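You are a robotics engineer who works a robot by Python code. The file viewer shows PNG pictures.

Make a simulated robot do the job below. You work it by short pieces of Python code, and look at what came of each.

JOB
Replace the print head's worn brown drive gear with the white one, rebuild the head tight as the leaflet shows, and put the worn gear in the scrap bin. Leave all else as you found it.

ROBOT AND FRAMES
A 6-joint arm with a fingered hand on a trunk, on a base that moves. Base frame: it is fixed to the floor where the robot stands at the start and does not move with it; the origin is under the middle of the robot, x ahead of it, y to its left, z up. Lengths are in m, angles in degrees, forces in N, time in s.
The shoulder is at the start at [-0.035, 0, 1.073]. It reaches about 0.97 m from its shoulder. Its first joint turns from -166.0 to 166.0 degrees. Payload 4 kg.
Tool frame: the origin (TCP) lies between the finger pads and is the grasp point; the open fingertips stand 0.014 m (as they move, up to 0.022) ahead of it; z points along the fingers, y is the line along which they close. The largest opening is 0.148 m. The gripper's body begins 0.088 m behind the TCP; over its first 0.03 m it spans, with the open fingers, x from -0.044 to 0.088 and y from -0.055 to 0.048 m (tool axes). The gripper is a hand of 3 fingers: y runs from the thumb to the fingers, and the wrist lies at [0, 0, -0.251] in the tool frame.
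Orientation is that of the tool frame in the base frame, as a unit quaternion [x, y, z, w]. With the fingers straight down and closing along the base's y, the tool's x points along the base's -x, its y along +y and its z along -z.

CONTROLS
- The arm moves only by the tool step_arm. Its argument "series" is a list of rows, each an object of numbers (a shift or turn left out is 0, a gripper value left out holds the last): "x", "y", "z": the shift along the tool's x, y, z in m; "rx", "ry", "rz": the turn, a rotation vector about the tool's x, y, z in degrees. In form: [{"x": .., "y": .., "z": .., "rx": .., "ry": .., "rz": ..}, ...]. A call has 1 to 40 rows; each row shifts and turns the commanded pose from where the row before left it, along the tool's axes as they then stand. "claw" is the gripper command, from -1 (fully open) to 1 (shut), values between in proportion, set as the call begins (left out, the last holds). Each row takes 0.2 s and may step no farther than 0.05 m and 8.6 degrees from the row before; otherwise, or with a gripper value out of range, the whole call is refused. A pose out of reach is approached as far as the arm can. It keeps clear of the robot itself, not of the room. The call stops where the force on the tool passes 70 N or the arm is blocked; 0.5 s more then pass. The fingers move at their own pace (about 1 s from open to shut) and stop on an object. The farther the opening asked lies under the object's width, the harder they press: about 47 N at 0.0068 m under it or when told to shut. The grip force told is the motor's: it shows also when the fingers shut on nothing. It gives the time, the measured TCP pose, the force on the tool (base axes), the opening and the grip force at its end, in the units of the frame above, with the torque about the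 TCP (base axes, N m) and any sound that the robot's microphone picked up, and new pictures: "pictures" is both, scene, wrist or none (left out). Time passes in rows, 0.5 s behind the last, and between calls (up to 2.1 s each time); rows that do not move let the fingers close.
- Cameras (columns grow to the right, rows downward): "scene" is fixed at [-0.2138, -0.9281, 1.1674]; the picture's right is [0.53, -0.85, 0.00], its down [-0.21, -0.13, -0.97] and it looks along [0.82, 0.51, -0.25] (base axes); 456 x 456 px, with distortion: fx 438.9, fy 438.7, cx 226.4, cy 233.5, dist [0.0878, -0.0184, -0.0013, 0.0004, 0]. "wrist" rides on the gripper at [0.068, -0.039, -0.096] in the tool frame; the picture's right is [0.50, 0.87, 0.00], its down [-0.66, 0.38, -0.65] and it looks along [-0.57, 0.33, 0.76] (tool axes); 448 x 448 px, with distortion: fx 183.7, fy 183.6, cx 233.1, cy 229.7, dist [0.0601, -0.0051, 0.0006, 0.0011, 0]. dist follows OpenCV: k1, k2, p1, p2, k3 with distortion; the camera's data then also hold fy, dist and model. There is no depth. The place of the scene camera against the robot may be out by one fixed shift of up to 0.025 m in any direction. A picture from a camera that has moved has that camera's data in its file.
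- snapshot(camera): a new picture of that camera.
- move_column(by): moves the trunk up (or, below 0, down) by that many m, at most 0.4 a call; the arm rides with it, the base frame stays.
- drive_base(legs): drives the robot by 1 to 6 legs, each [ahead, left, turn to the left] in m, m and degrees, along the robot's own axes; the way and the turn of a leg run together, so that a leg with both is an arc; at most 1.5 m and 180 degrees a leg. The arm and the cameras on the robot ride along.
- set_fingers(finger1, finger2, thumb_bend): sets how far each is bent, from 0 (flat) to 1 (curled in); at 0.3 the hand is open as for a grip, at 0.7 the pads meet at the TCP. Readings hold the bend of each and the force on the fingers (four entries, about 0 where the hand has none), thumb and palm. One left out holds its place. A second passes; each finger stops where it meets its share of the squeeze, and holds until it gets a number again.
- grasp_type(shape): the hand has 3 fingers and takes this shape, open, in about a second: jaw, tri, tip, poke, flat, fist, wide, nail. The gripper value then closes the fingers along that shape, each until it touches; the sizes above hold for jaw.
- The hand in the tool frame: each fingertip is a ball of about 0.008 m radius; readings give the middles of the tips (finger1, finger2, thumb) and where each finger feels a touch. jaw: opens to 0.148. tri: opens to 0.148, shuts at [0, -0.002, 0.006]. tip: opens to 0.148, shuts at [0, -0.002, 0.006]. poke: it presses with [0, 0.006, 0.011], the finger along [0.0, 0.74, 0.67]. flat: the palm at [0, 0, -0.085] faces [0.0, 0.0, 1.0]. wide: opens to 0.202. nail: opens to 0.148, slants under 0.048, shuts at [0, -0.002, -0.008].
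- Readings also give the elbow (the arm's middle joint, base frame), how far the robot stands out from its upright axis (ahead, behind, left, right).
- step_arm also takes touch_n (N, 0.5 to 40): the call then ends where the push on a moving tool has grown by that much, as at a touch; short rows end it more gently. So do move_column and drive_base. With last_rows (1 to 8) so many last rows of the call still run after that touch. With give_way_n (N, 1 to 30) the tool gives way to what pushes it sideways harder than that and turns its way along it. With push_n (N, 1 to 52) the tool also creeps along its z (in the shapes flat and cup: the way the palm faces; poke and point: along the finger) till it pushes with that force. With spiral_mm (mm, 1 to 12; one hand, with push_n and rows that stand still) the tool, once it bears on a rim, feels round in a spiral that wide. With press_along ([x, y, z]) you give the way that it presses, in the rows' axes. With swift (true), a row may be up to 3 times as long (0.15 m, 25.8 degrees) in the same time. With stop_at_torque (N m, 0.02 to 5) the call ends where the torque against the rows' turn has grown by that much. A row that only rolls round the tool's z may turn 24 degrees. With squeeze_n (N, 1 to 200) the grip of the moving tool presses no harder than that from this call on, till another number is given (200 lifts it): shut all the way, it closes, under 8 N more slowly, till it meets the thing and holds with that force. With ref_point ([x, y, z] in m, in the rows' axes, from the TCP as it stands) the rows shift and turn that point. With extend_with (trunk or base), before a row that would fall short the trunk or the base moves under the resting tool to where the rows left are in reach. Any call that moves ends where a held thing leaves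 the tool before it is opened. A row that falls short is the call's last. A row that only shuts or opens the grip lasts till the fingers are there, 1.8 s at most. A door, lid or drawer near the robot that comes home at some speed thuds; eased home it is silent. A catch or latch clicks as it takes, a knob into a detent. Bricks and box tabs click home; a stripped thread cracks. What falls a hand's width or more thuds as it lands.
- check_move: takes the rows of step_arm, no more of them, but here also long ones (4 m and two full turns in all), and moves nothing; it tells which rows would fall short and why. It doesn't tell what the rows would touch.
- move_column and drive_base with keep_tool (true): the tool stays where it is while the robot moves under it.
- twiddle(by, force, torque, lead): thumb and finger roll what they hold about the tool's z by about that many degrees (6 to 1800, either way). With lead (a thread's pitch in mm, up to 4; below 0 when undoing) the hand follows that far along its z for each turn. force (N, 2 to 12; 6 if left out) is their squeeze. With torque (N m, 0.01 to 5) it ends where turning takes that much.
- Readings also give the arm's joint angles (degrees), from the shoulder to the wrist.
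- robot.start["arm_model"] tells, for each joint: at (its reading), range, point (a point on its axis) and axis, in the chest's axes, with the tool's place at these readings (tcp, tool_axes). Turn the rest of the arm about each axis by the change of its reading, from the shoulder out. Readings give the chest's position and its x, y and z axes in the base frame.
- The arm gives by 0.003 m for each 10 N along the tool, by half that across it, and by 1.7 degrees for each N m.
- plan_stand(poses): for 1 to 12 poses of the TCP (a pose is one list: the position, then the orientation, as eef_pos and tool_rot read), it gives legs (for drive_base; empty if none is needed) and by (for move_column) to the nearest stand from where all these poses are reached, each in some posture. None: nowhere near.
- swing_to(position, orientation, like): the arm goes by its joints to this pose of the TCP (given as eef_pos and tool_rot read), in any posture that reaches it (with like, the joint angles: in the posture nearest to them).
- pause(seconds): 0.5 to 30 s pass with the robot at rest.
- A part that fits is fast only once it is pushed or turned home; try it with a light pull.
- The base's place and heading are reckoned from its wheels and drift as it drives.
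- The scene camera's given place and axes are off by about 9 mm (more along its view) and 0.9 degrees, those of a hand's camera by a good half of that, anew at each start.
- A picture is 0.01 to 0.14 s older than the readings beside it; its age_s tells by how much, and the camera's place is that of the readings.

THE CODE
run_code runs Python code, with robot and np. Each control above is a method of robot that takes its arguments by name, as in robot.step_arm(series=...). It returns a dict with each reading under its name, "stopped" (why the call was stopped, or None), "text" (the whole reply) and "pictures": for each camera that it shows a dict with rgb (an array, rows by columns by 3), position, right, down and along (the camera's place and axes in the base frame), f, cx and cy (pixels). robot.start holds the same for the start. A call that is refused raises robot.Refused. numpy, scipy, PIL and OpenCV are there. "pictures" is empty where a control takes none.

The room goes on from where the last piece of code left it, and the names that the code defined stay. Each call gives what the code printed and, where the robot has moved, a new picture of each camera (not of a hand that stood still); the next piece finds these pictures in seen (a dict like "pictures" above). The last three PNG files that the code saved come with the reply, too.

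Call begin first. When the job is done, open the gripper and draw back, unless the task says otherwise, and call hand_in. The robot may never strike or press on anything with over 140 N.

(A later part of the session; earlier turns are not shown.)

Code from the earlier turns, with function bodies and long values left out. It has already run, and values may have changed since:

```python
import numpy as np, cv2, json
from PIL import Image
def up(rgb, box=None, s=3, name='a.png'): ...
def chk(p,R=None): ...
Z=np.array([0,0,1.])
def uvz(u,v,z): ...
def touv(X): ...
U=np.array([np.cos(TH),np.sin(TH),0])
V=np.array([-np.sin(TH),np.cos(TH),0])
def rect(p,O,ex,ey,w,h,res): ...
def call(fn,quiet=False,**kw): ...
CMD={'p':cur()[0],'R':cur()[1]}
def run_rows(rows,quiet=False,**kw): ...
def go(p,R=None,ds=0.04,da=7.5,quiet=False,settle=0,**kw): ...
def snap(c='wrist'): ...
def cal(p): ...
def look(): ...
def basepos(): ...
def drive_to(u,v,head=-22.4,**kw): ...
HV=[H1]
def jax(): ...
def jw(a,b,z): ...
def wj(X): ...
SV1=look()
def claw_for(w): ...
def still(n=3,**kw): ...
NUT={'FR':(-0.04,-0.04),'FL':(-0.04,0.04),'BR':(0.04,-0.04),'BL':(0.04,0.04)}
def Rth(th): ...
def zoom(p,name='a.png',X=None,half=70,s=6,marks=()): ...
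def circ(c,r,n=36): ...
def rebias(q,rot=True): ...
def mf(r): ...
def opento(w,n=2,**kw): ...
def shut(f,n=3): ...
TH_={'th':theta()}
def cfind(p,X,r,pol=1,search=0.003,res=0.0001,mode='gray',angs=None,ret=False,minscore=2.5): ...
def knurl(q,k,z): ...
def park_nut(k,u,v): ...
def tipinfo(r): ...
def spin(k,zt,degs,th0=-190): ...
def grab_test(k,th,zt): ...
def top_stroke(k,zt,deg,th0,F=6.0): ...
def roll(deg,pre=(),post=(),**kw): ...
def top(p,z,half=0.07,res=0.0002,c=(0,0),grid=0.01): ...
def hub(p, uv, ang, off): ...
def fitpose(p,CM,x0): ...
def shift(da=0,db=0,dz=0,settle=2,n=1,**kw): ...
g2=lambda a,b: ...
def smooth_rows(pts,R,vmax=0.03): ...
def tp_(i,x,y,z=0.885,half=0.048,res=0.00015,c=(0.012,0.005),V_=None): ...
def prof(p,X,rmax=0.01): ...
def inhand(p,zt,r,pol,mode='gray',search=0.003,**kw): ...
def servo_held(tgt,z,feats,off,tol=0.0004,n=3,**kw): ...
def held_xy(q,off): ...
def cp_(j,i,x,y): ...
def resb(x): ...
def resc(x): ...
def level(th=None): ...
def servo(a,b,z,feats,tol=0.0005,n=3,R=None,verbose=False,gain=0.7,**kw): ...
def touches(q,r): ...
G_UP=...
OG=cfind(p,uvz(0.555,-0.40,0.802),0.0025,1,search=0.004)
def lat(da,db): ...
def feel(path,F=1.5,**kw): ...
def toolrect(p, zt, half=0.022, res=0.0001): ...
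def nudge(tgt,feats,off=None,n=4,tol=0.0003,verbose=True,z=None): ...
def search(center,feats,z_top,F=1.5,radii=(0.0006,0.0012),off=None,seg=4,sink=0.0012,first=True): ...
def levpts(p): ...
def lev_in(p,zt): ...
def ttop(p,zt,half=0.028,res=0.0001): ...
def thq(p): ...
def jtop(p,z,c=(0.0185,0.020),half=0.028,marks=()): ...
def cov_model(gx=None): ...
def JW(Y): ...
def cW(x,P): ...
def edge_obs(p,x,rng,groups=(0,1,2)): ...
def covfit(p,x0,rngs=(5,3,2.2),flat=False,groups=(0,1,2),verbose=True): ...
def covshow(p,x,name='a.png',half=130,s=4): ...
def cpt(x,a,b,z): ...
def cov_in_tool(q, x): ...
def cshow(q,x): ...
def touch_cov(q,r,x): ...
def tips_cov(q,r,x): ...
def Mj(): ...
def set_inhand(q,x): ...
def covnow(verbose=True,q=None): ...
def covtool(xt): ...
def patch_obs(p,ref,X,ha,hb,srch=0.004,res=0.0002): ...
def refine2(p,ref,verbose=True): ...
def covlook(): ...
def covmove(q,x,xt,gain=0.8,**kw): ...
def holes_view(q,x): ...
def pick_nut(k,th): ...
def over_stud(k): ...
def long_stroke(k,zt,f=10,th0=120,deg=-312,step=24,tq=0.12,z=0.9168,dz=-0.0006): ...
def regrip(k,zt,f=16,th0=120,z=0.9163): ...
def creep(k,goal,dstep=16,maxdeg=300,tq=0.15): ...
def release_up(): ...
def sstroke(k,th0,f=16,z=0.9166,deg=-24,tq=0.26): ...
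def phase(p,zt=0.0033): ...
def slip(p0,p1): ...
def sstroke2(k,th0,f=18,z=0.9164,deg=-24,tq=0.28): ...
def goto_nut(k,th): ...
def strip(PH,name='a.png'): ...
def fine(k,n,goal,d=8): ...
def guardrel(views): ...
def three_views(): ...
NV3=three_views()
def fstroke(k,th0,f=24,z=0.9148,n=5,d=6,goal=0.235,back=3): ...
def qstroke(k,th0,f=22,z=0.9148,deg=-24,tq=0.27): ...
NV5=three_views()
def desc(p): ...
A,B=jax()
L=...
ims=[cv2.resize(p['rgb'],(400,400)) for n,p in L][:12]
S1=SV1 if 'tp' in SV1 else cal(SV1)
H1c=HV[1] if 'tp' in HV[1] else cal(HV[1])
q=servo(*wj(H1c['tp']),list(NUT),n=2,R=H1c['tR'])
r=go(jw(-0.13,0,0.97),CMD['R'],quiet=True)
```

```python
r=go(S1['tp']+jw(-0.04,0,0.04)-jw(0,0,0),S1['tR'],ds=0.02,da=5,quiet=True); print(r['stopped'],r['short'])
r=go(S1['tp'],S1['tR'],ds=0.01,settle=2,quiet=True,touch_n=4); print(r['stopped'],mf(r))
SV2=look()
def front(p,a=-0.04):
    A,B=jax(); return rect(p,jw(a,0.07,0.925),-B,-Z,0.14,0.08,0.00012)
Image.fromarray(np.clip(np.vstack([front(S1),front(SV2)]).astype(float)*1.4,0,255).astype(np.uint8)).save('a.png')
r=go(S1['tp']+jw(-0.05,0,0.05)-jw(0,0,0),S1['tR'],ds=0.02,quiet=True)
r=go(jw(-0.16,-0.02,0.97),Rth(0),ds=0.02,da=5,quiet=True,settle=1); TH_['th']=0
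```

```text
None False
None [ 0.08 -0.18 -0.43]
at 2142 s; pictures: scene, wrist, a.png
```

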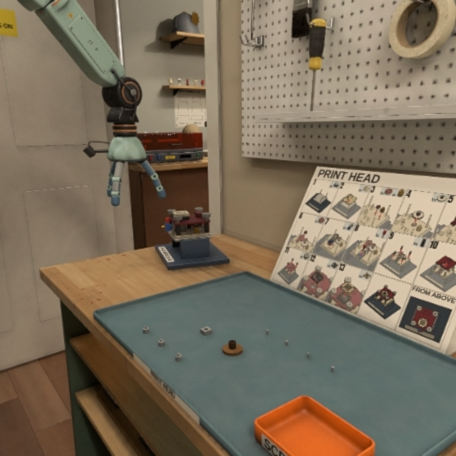

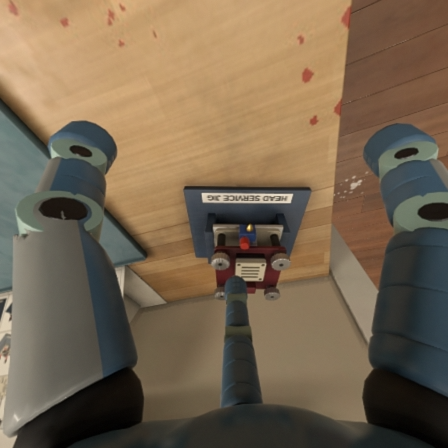

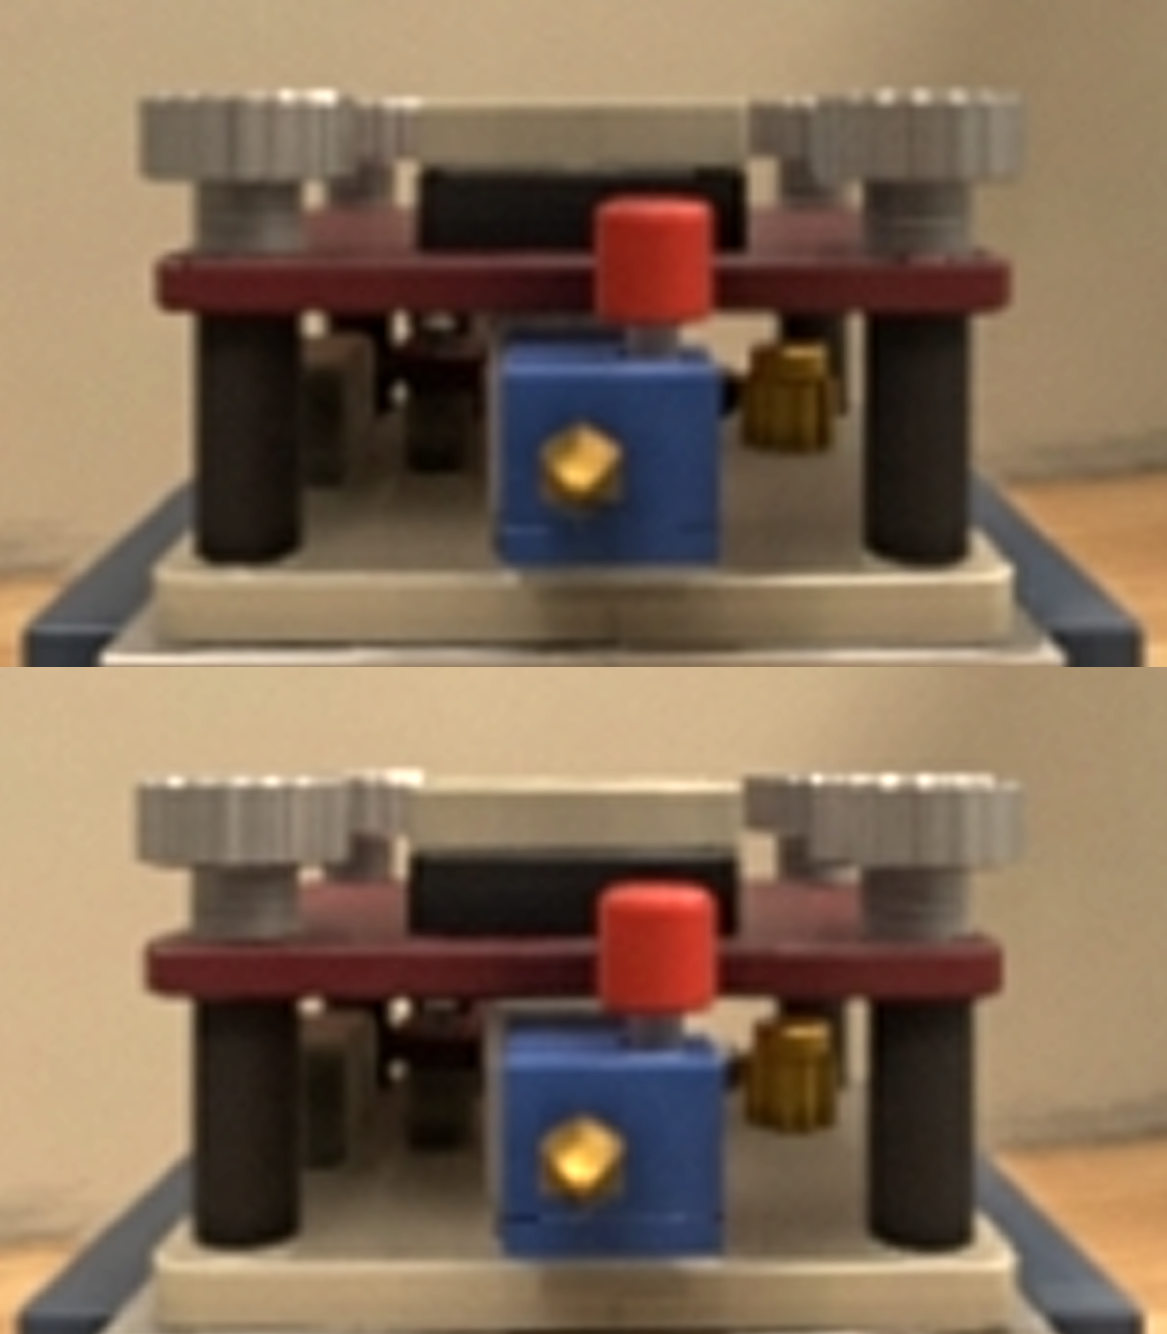

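```python
r=go(uvz(0.53,-0.12,0.97),Rth(20),ds=0.03,quiet=True,claw=claw_for(0.06),settle=1); TH_['th']=20
print(touv(np.array(r['eef_pos'])),r['stands out'],basepos())
r=drive_to(0.11,-0.2)
print(touv(OG) if len(np.ravel(OG))==3 else OG)
```

```text
[ 0.5309 -0.1205  0.9734] [0.465, 0.26, 0.369, 0.26] (array([0.1364, 0.0477]), -22.4)
t 2147.0 pos [0.3272, -0.5278, 0.9731] F [0.7, 0.4, 0.8] T [-0.03, -0.01, 0.01] open 0.06 gf 0.0 stop None
[-0.026422448623423953, -0.2476845416418073, 0.0] (array([ 0.1089, -0.1973]), -22.5) [0.465, 0.26, 0.37, 0.26]
[ 0.5557 -0.4007  0.802 ]
at 2147 s; pictures: scene, wrist
```

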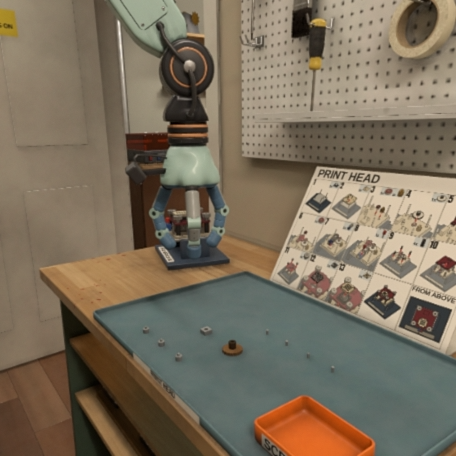

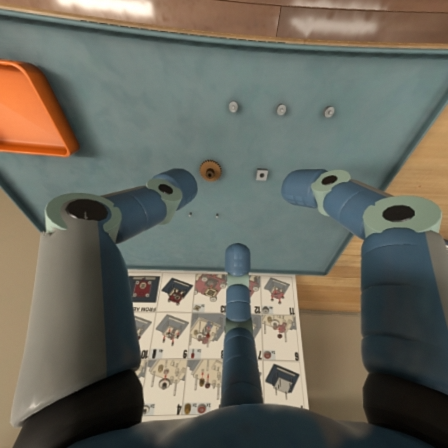

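```python
chk(uvz(0.515,-0.62,0.80),Rth(20))
r=go(uvz(0.55,-0.61,0.93),Rth(20),ds=0.035,settle=2,quiet=True,claw=claw_for(0.1)); B1=look()
r=go(uvz(0.50,-0.66,0.90),Rth(20),ds=0.035,settle=2,quiet=True); B2=look()
def uvtop(p,z,c,half=0.11,res=0.0004):
    im=rect(p,uvz(c[0]+half,c[1]+half,z),-V,-U,2*half+res,2*half+res,res); n=int(2*half/res); im=im[:n,:n].copy()
    for i in range(-5,6):
        for j in range(-5,6): cv2.circle(im,(int(round(n/2+i*0.02/res)),int(round(n/2+j*0.02/res))),2 if i*j==0 else 1,(0,255,0),-1)
    return im
Image.fromarray(np.vstack([np.hstack([uvtop(p,z,(0.515,-0.62)) for p in (B1,B2)]) for z in (0.787,0.812)])).save('a.png')
```

```text
every row is in reach
fingertips at the last pose, as now bent (base frame): [[0.233, -0.734, 0.794], [0.274, -0.783, 0.794], [0.209, -0.795, 0.794]]
at 2150 s; pictures: scene, wrist, a.png
```

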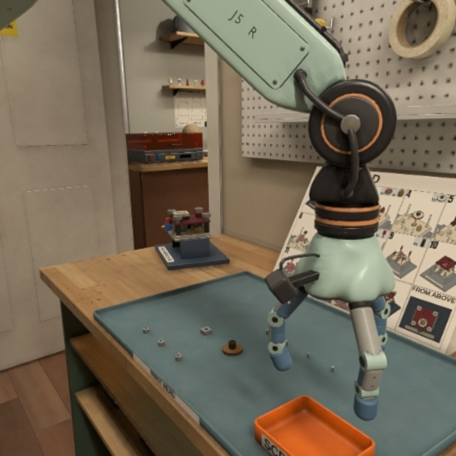

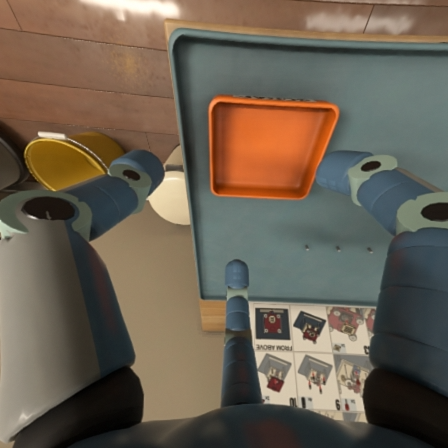

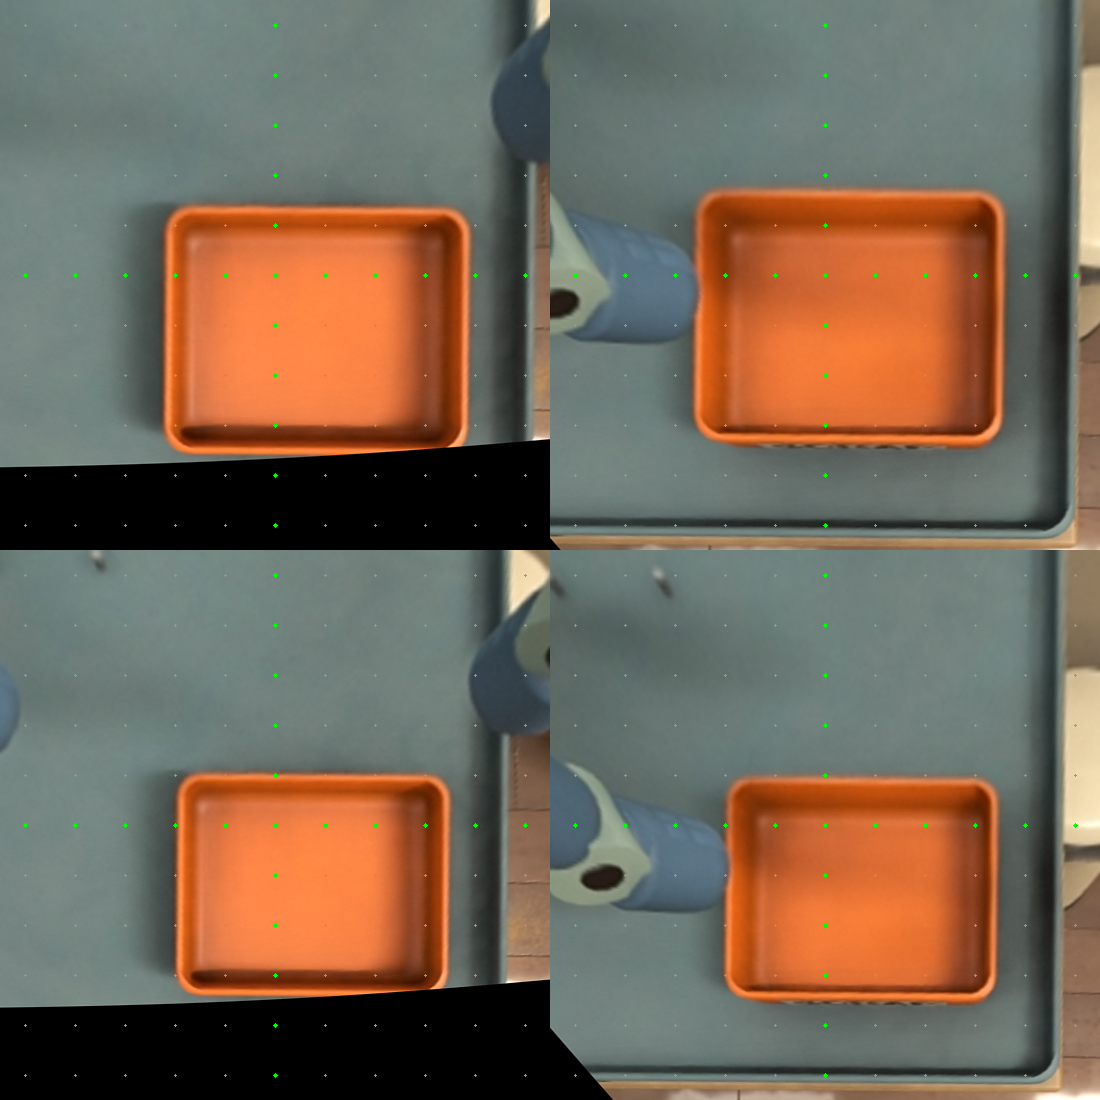

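```python
BIN=np.array([0.491,-0.635])
r=run_rows(smooth_rows([CMD['p'],uvz(0.5557,-0.4007,0.90),uvz(0.5557,-0.4007,0.83)],CMD['R'],vmax=0.035)+[dict(x=0)]*2,claw=claw_for(0.035),quiet=True)
p=look()
Y1,s1=cfind(p,uvz(0.5557,-0.4007,0.7885),0.0155,-1,mode='red',search=0.01,ret=True); print(touv(Y1),s1)
Y2,s2=cfind(p,Y1*[1,1,0]+[0,0,0.802],0.0025,1,search=0.003,ret=True,minscore=1.5); print(None if Y2 is None else touv(Y2),s2)
zoom(p,'a.png',X=Y1,half=45,s=7,marks=[circ(Y1,0.0155),circ(Y1*[1,1,0]+[0,0,0.802],0.006)]); None
```

```text
[ 0.5535 -0.4015  0.7885] 3.118738889694214
[ 0.5529 -0.4009  0.802 ] 3.7774665355682373
at 2154 s; pictures: scene, wrist, a.png
```

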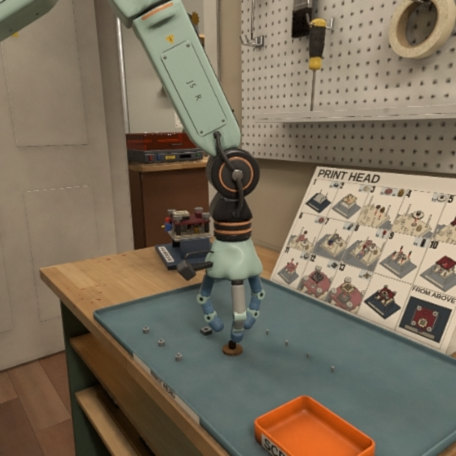

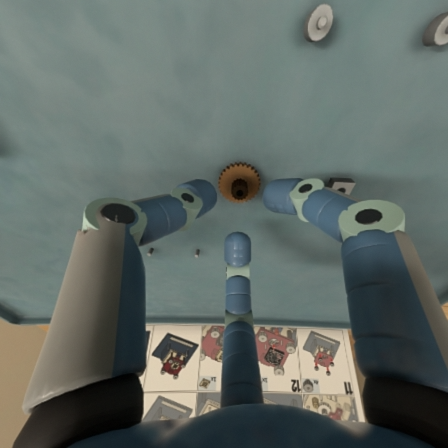

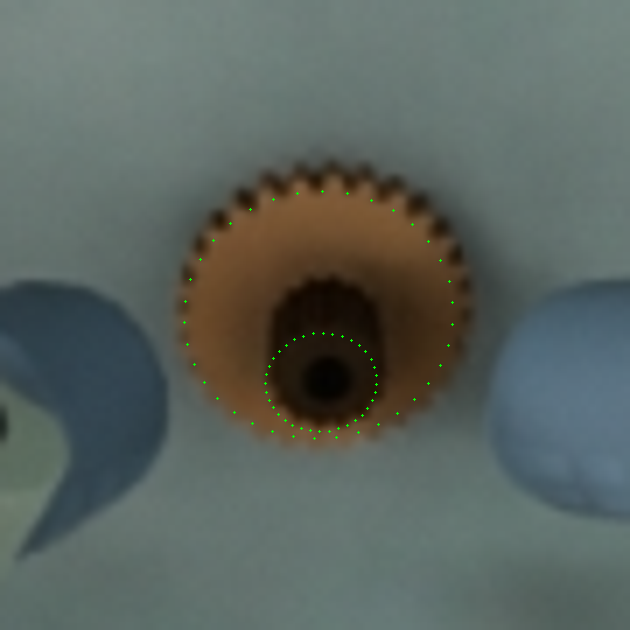

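```python
rebias(p,rot=False); opento(0.025,2)
r=go(Y2*[1,1,0]+[0,0,0.815],Rth(20),settle=2,quiet=True); p=look(); rebias(p,rot=False)
Y3,s3=cfind(p,Y2,0.0025,1,search=0.003,ret=True,minscore=1.5); print(touv(Y3),s3)
r=go(Y3*[1,1,0]+[0,0,0.8052],Rth(20),ds=0.003,settle=2,quiet=True,touch_n=2); print(r['stopped'],mf(r)); p0=look(); print(touv(p0['tp']),inhand(p0,0.0034,0.0025,1))
r=shut(4.5,5); print(tipinfo(r),mf(r))
r=run_rows([dict(z=-0.002)]*3+[dict(z=-0.006)]*2+[dict(x=0)]*2,quiet=True); print(tipinfo(r),mf(r)); p1=look()
Image.fromarray(np.hstack([zoom(pp,None,half=45,s=6) for pp in (p0,p1)])).save('a.png')
```

```text
[ 0.5537 -0.4003  0.802 ] 3.8088152408599854
None [ 0.03 -0.11  0.5 ]
[ 0.5513 -0.3996  0.8045] (array([-0.0016,  0.0006,  0.0034]), 4.4)
open 0.0174 rho [18.4 18.1 16.6] ang [ 31. 149. -91.] z [6.3 6.6 6.5] ff [4.4, 3.8, 3.9] [ 0.02 -0.07  0.18]
open 0.0174 rho [18.4 18.1 16.6] ang [ 31. 149. -91.] z [6.3 6.6 6.5] ff [4.4, 3.8, 4.0] [ 0.16  0.21 -0.23]
at 2160 s; pictures: scene, wrist, a.png
```

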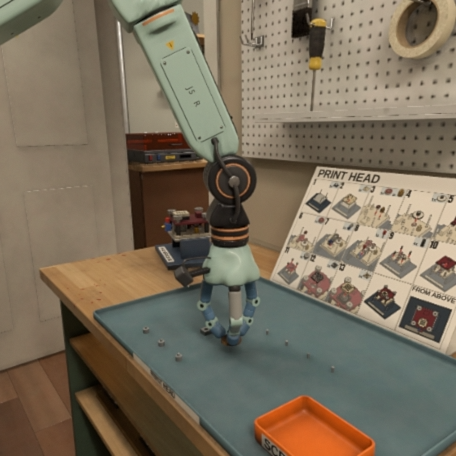

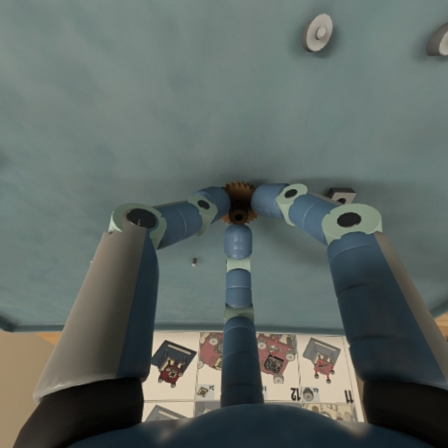

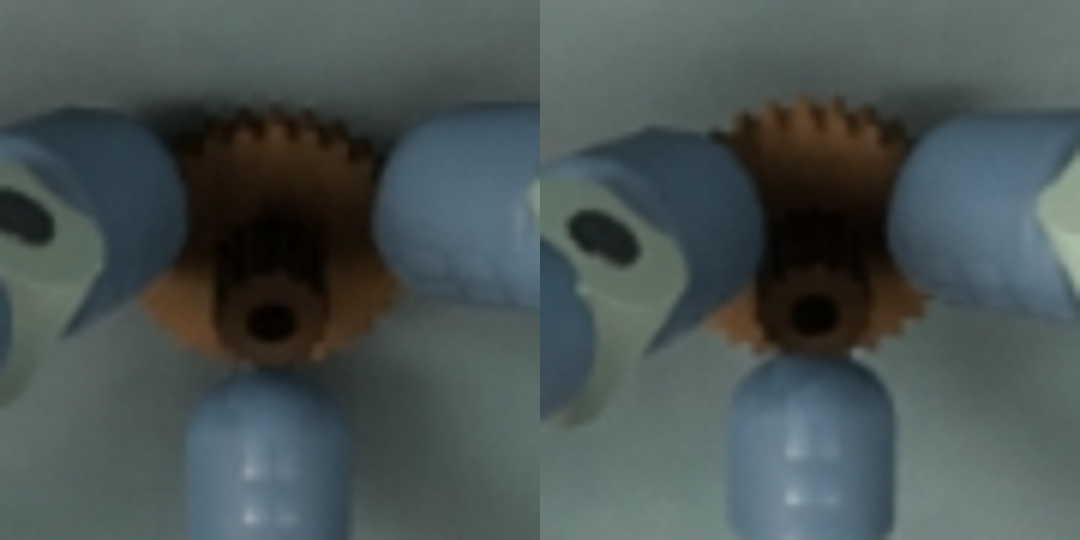

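```python
r=still(3,quiet=True); print(tipinfo(r),r['touch'],r['eef_pos']); p2=look()
Image.fromarray(np.hstack([zoom(pp,None,half=45,s=6) for pp in (G_UP,p2)])).save('a.png')
s=snap('scene'); up(s['rgb'],(190,290,280,370),8,'b.png')
```

```text
open 0.0174 rho [18.4 18.1 16.6] ang [ 31. 149. -91.] z [6.3 6.6 6.5] ff [4.4, 3.8, 4.1] [[0.0159, 0.0054, 0.0148], [-0.0142, 0.0088, 0.0151], [-0.0014, -0.017, 0.0149]] [0.3578, -0.5802, 0.8235]
at 2160 s; pictures: scene, wrist, a.png, b.png
```

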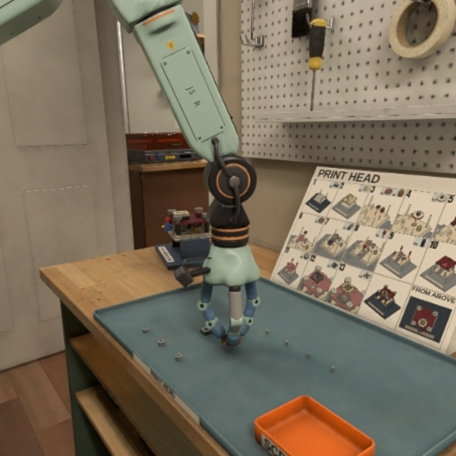

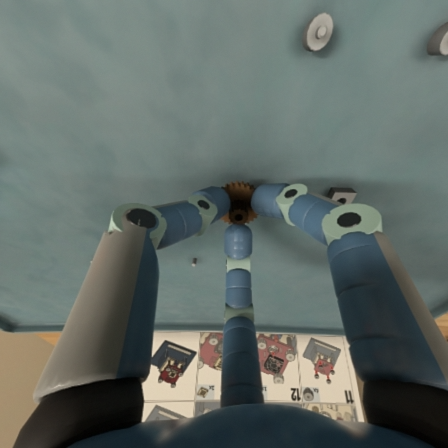

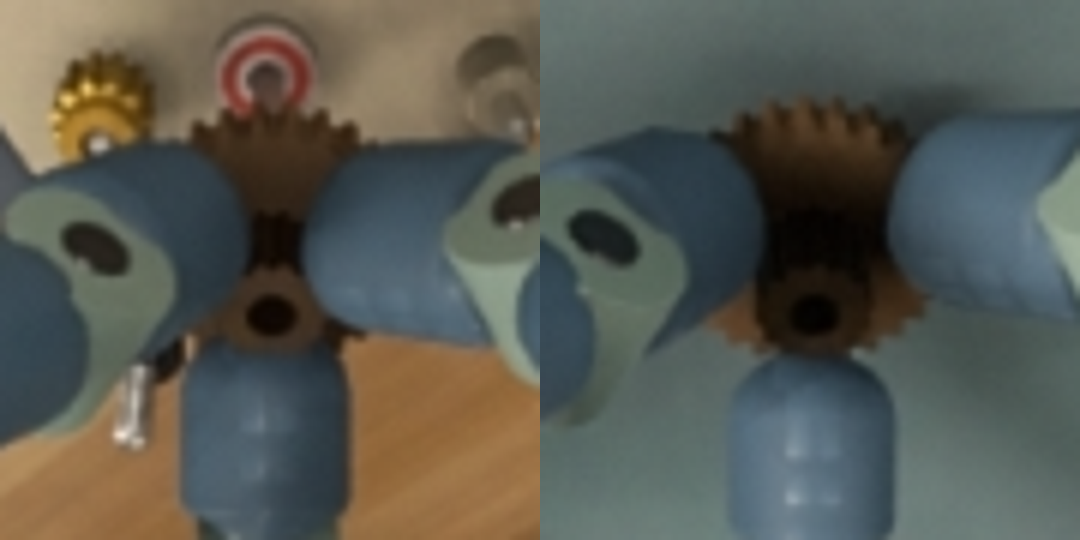

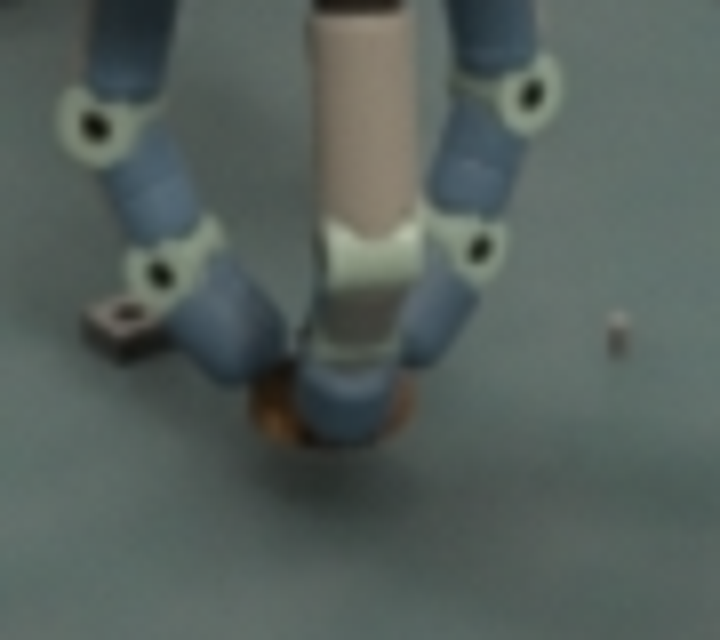

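```python
r=run_rows([dict(z=0.004)]*3+[dict(z=0.001)]*9,touch_n=1.2,quiet=True); print(r['stopped'],r['eef_pos'],mf(r))
opento(0.026,3); r=run_rows([dict(z=-0.0025),dict(x=0),dict(x=0)],quiet=True)
p0=look(); o,sc=inhand(p0,p0['tp'][2]-0.802,0.0025,1); print(touv(p0['tp']),o,sc)
dz=p0['tp'][2]-0.8066
r=run_rows([dict(x=float(0.8*o[0]),y=float(0.8*o[1]),z=float(dz)),dict(x=0),dict(x=0)],quiet=True); print(r['eef_pos'])
r=shut(4,6); print(tipinfo(r),mf(r),r['touch'])
r=run_rows([dict(z=-0.002)]*3+[dict(z=-0.006)]*2+[dict(x=0)]*2,quiet=True); print(tipinfo(r),mf(r),r['touch']); p1=look()
Image.fromarray(np.hstack([zoom(pp,None,half=45,s=6) for pp in (p0,p1)])).save('a.png')
```

```text
stopped in row 11: the force on the tool changed by as much as was asked; the commanded pose now lies on the row's line, as far along as the tool got [0.3587, -0.5806, 0.8031] [-0.27  0.17  1.  ]
[ 0.553  -0.3997  0.8059] [ 0.0008 -0.0011  0.0039] 4.4
[0.3578, -0.5807, 0.808]
open 0.0105 rho [11.3 13.1 11.7] ang [ 29. 152. -91.] z [5.6 4.7 4.6] ff [3.4, 3.6, 3.5] [0.01 0.13 0.24] [[0.0047, 0.0029, 0.0065], [-0.0061, 0.0017, 0.0047], [-0.0011, -0.0052, 0.0047]]
open 0.0105 rho [11.3 13.1 11.7] ang [ 29. 152. -91.] z [5.6 4.7 4.6] ff [3.5, 3.6, 3.5] [ 0.18 -0.04  0.3 ] [[0.0052, 0.0032, 0.0063], [-0.0058, 0.0016, 0.0046], [-0.0002, -0.0056, 0.0056]]
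at 2169 s; pictures: scene, wrist, a.png
```

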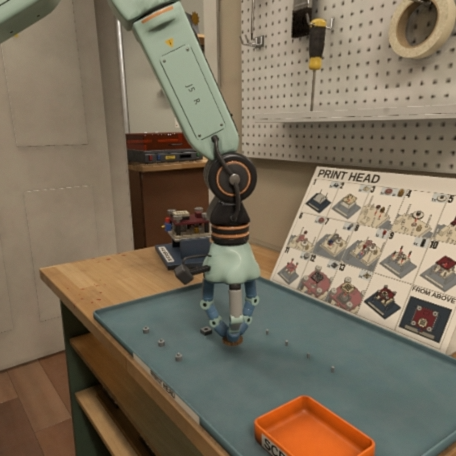

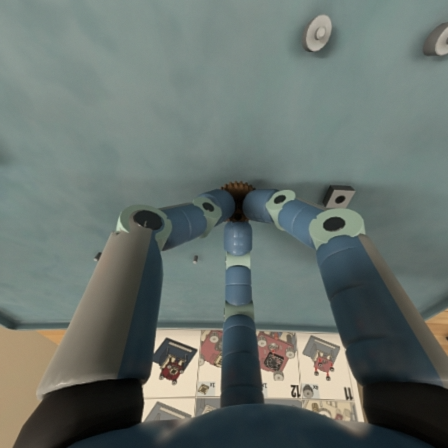

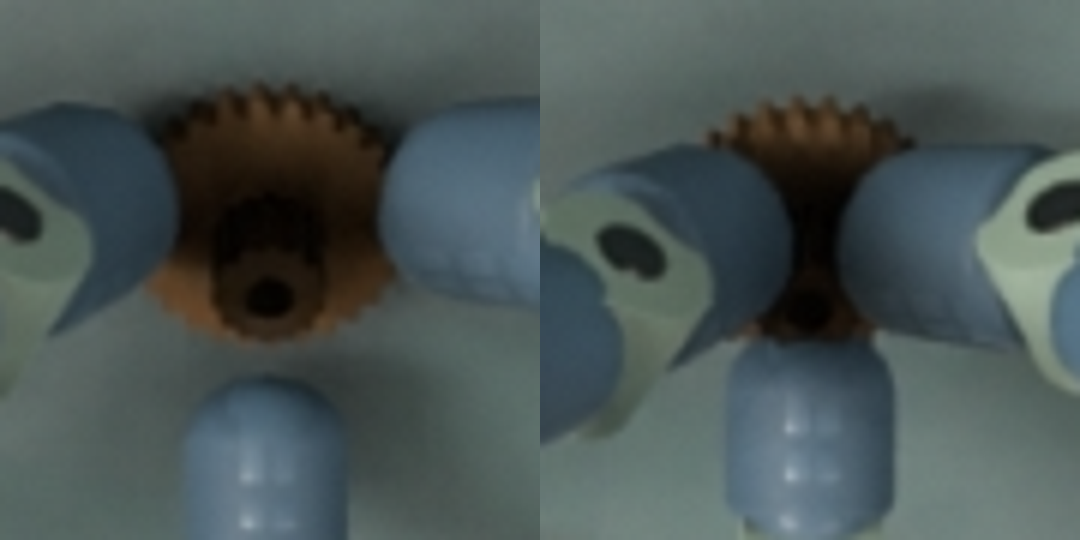

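```python
r=run_rows(smooth_rows([CMD['p'],CMD['p']*[1,1,0]+[0,0,0.852],uvz(*BIN,0.852),uvz(*BIN,0.822)],CMD['R'],vmax=0.02)+[dict(x=0)]*2,quiet=True); print(r['stopped'],tipinfo(r),touv(np.array(r['eef_pos'])))
p=look(); up(p['rgb'],None,2,'a.png')
if r['opening']>0.008:
    r=run_rows([dict(z=0.001)]*18,touch_n=1.2,quiet=True); print(r['stopped'],touv(np.array(r['eef_pos'])),mf(r),r['touch'])
```

```text
None open 0.0096 rho [11.3 12.7 12.8] ang [ 29. 154. -90.] z [5.6 6.4 6.1] ff [2.1, 2.7, 2.5] [ 0.4899 -0.6341  0.8219]
stopped in row 14: the force on the tool changed by as much as was asked; the commanded pose now lies on the row's line, as far along as the tool got [ 0.4902 -0.6361  0.8105] [-0.17  0.51 -0.2 ] [[0.0052, 0.0034, 0.0069], [-0.0063, 0.0021, 0.0057], [-0.0003, -0.0068, 0.0053]]
at 2177 s; pictures: scene, wrist, a.png
```

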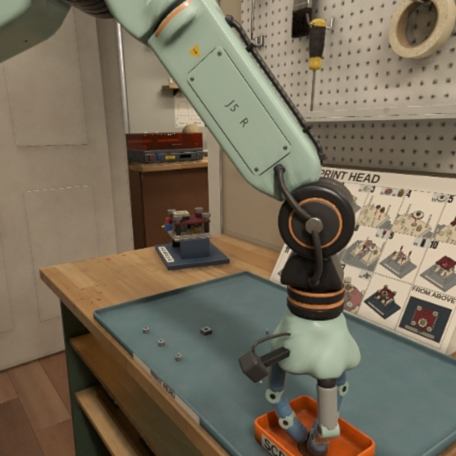

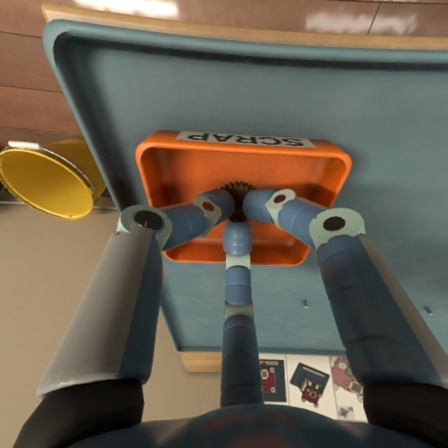

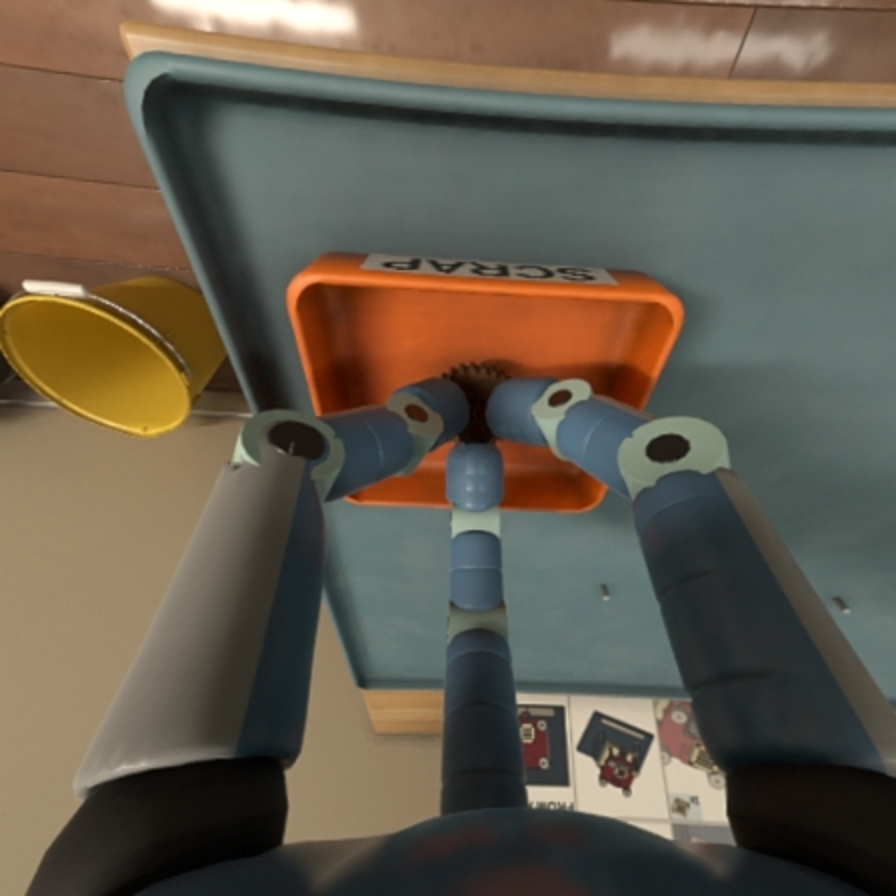

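```python
r=opento(0.02,3); print(tipinfo(r),mf(r))
r=run_rows([dict(z=-0.003)]*3+[dict(z=-0.015)]*2+[dict(z=-0.025)]*2+[dict(x=0)],quiet=True)
r=still(5,claw=-1,quiet=True); p=look(); up(p['rgb'],(100,60,380,300),3,'a.png')
r=go(uvz(0.50,-0.42,1.02),Rth(20),ds=0.03,settle=2,quiet=True); print(r['stopped'],touv(np.array(r['eef_pos'])))
s=snap('scene'); s0=robot.start['pictures']['scene']
Image.fromarray(np.hstack([cv2.resize(x_['rgb'],(800,800),interpolation=cv2.INTER_CUBIC) for x_ in (s0,s)])).save('b.png')
```

```text
open 0.0203 rho [17.1 18.2 17.2] ang [ 31. 149. -91.] z [6.3 5.8 6.4] ff [0.1, 0.0, 0.0] [-0.03 -0.13  0.3 ]
None [ 0.498  -0.4198  1.0207]
at 2185 s; pictures: scene, wrist, a.png, b.png
```

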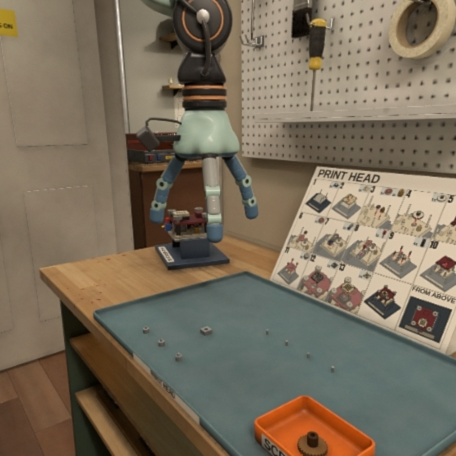

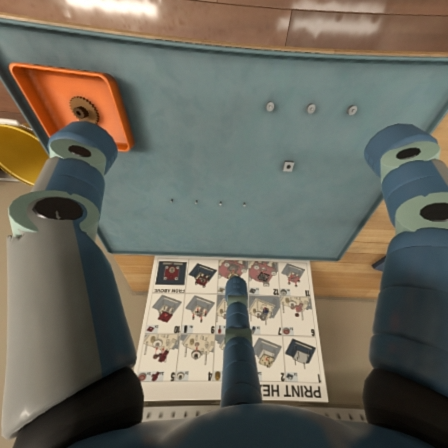

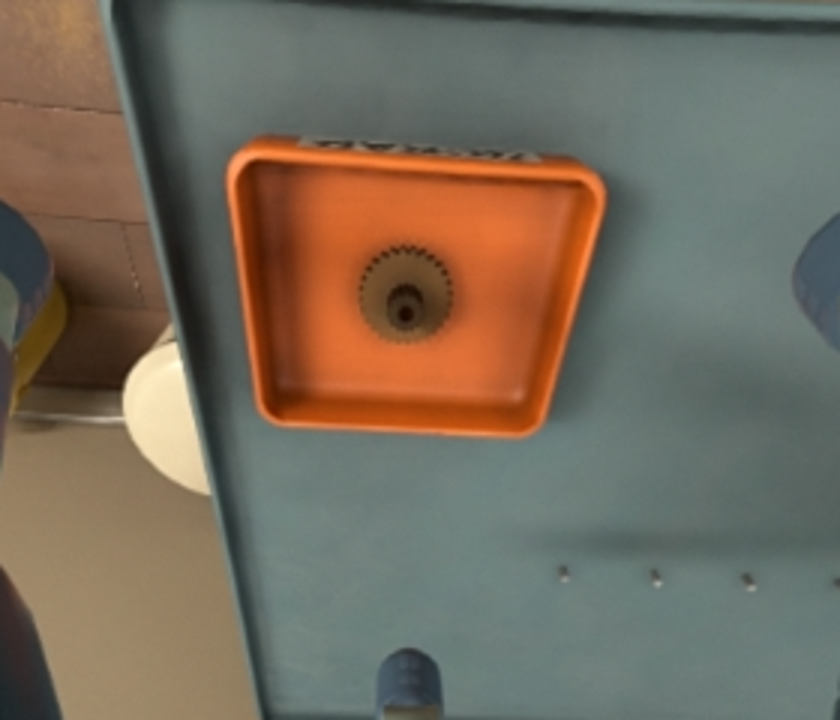

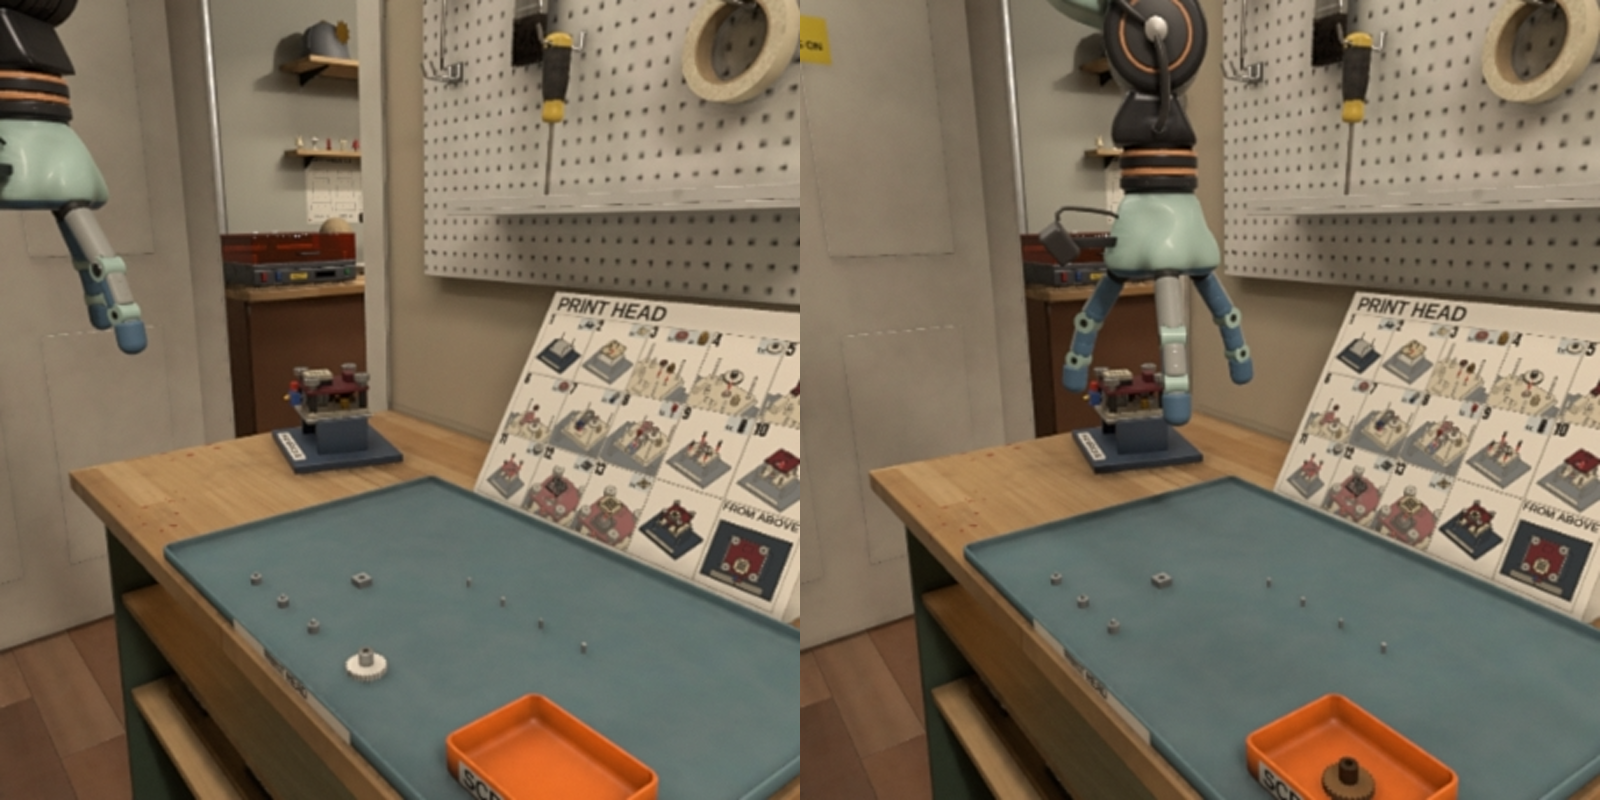

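```python
r=go(uvz(0.46,-0.45,1.04),Rth(20),ds=0.02,settle=1,quiet=True)
r=drive_to(0.0,-0.12)
r=call('pause',seconds=1)
s=snap('scene')
Image.fromarray(np.hstack([np.array(Image.fromarray(x_['rgb']).crop((140,190,250,290)).resize((770,700),Image.BICUBIC)) for x_ in (s0,s)])).save('a.png')
```

```text
t 2188.3 pos [0.1839, -0.4766, 1.0419] F [0.7, -1.1, -0.1] T [0.0, 0.0, 0.01] open 0.146 gf 0.1 stop None
[-0.10896233830488089, 0.0774520831205992, 0.10000000000000142] (array([ 0.0021, -0.1214]), -22.4) [0.439, 0.26, 0.369, 0.336]
t 2189.3 pos [0.1836, -0.4761, 1.0419] F [0.2, -0.1, 0.1] T [-0.01, -0.01, -0.01] open 0.146 gf 0.1 stop None
at 2189 s; pictures: scene, wrist, a.png
```

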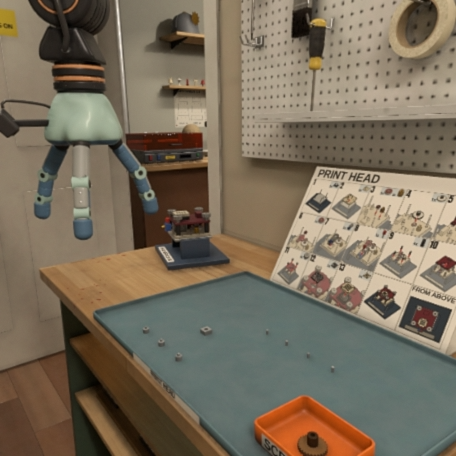

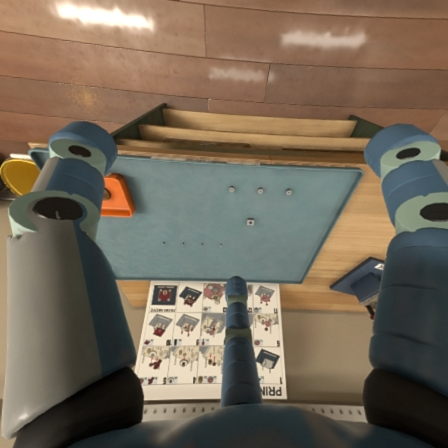

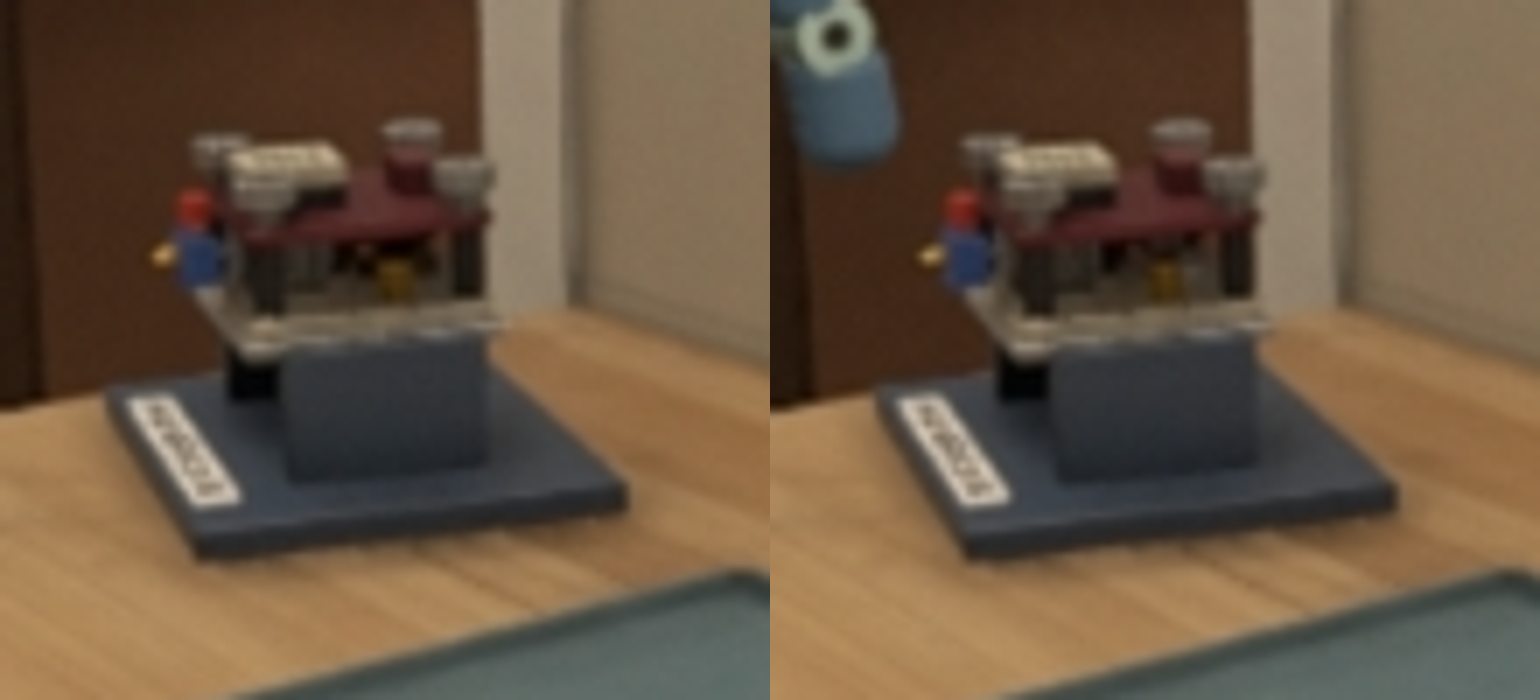

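Request:
hand_in()

```text
Handed in.
```

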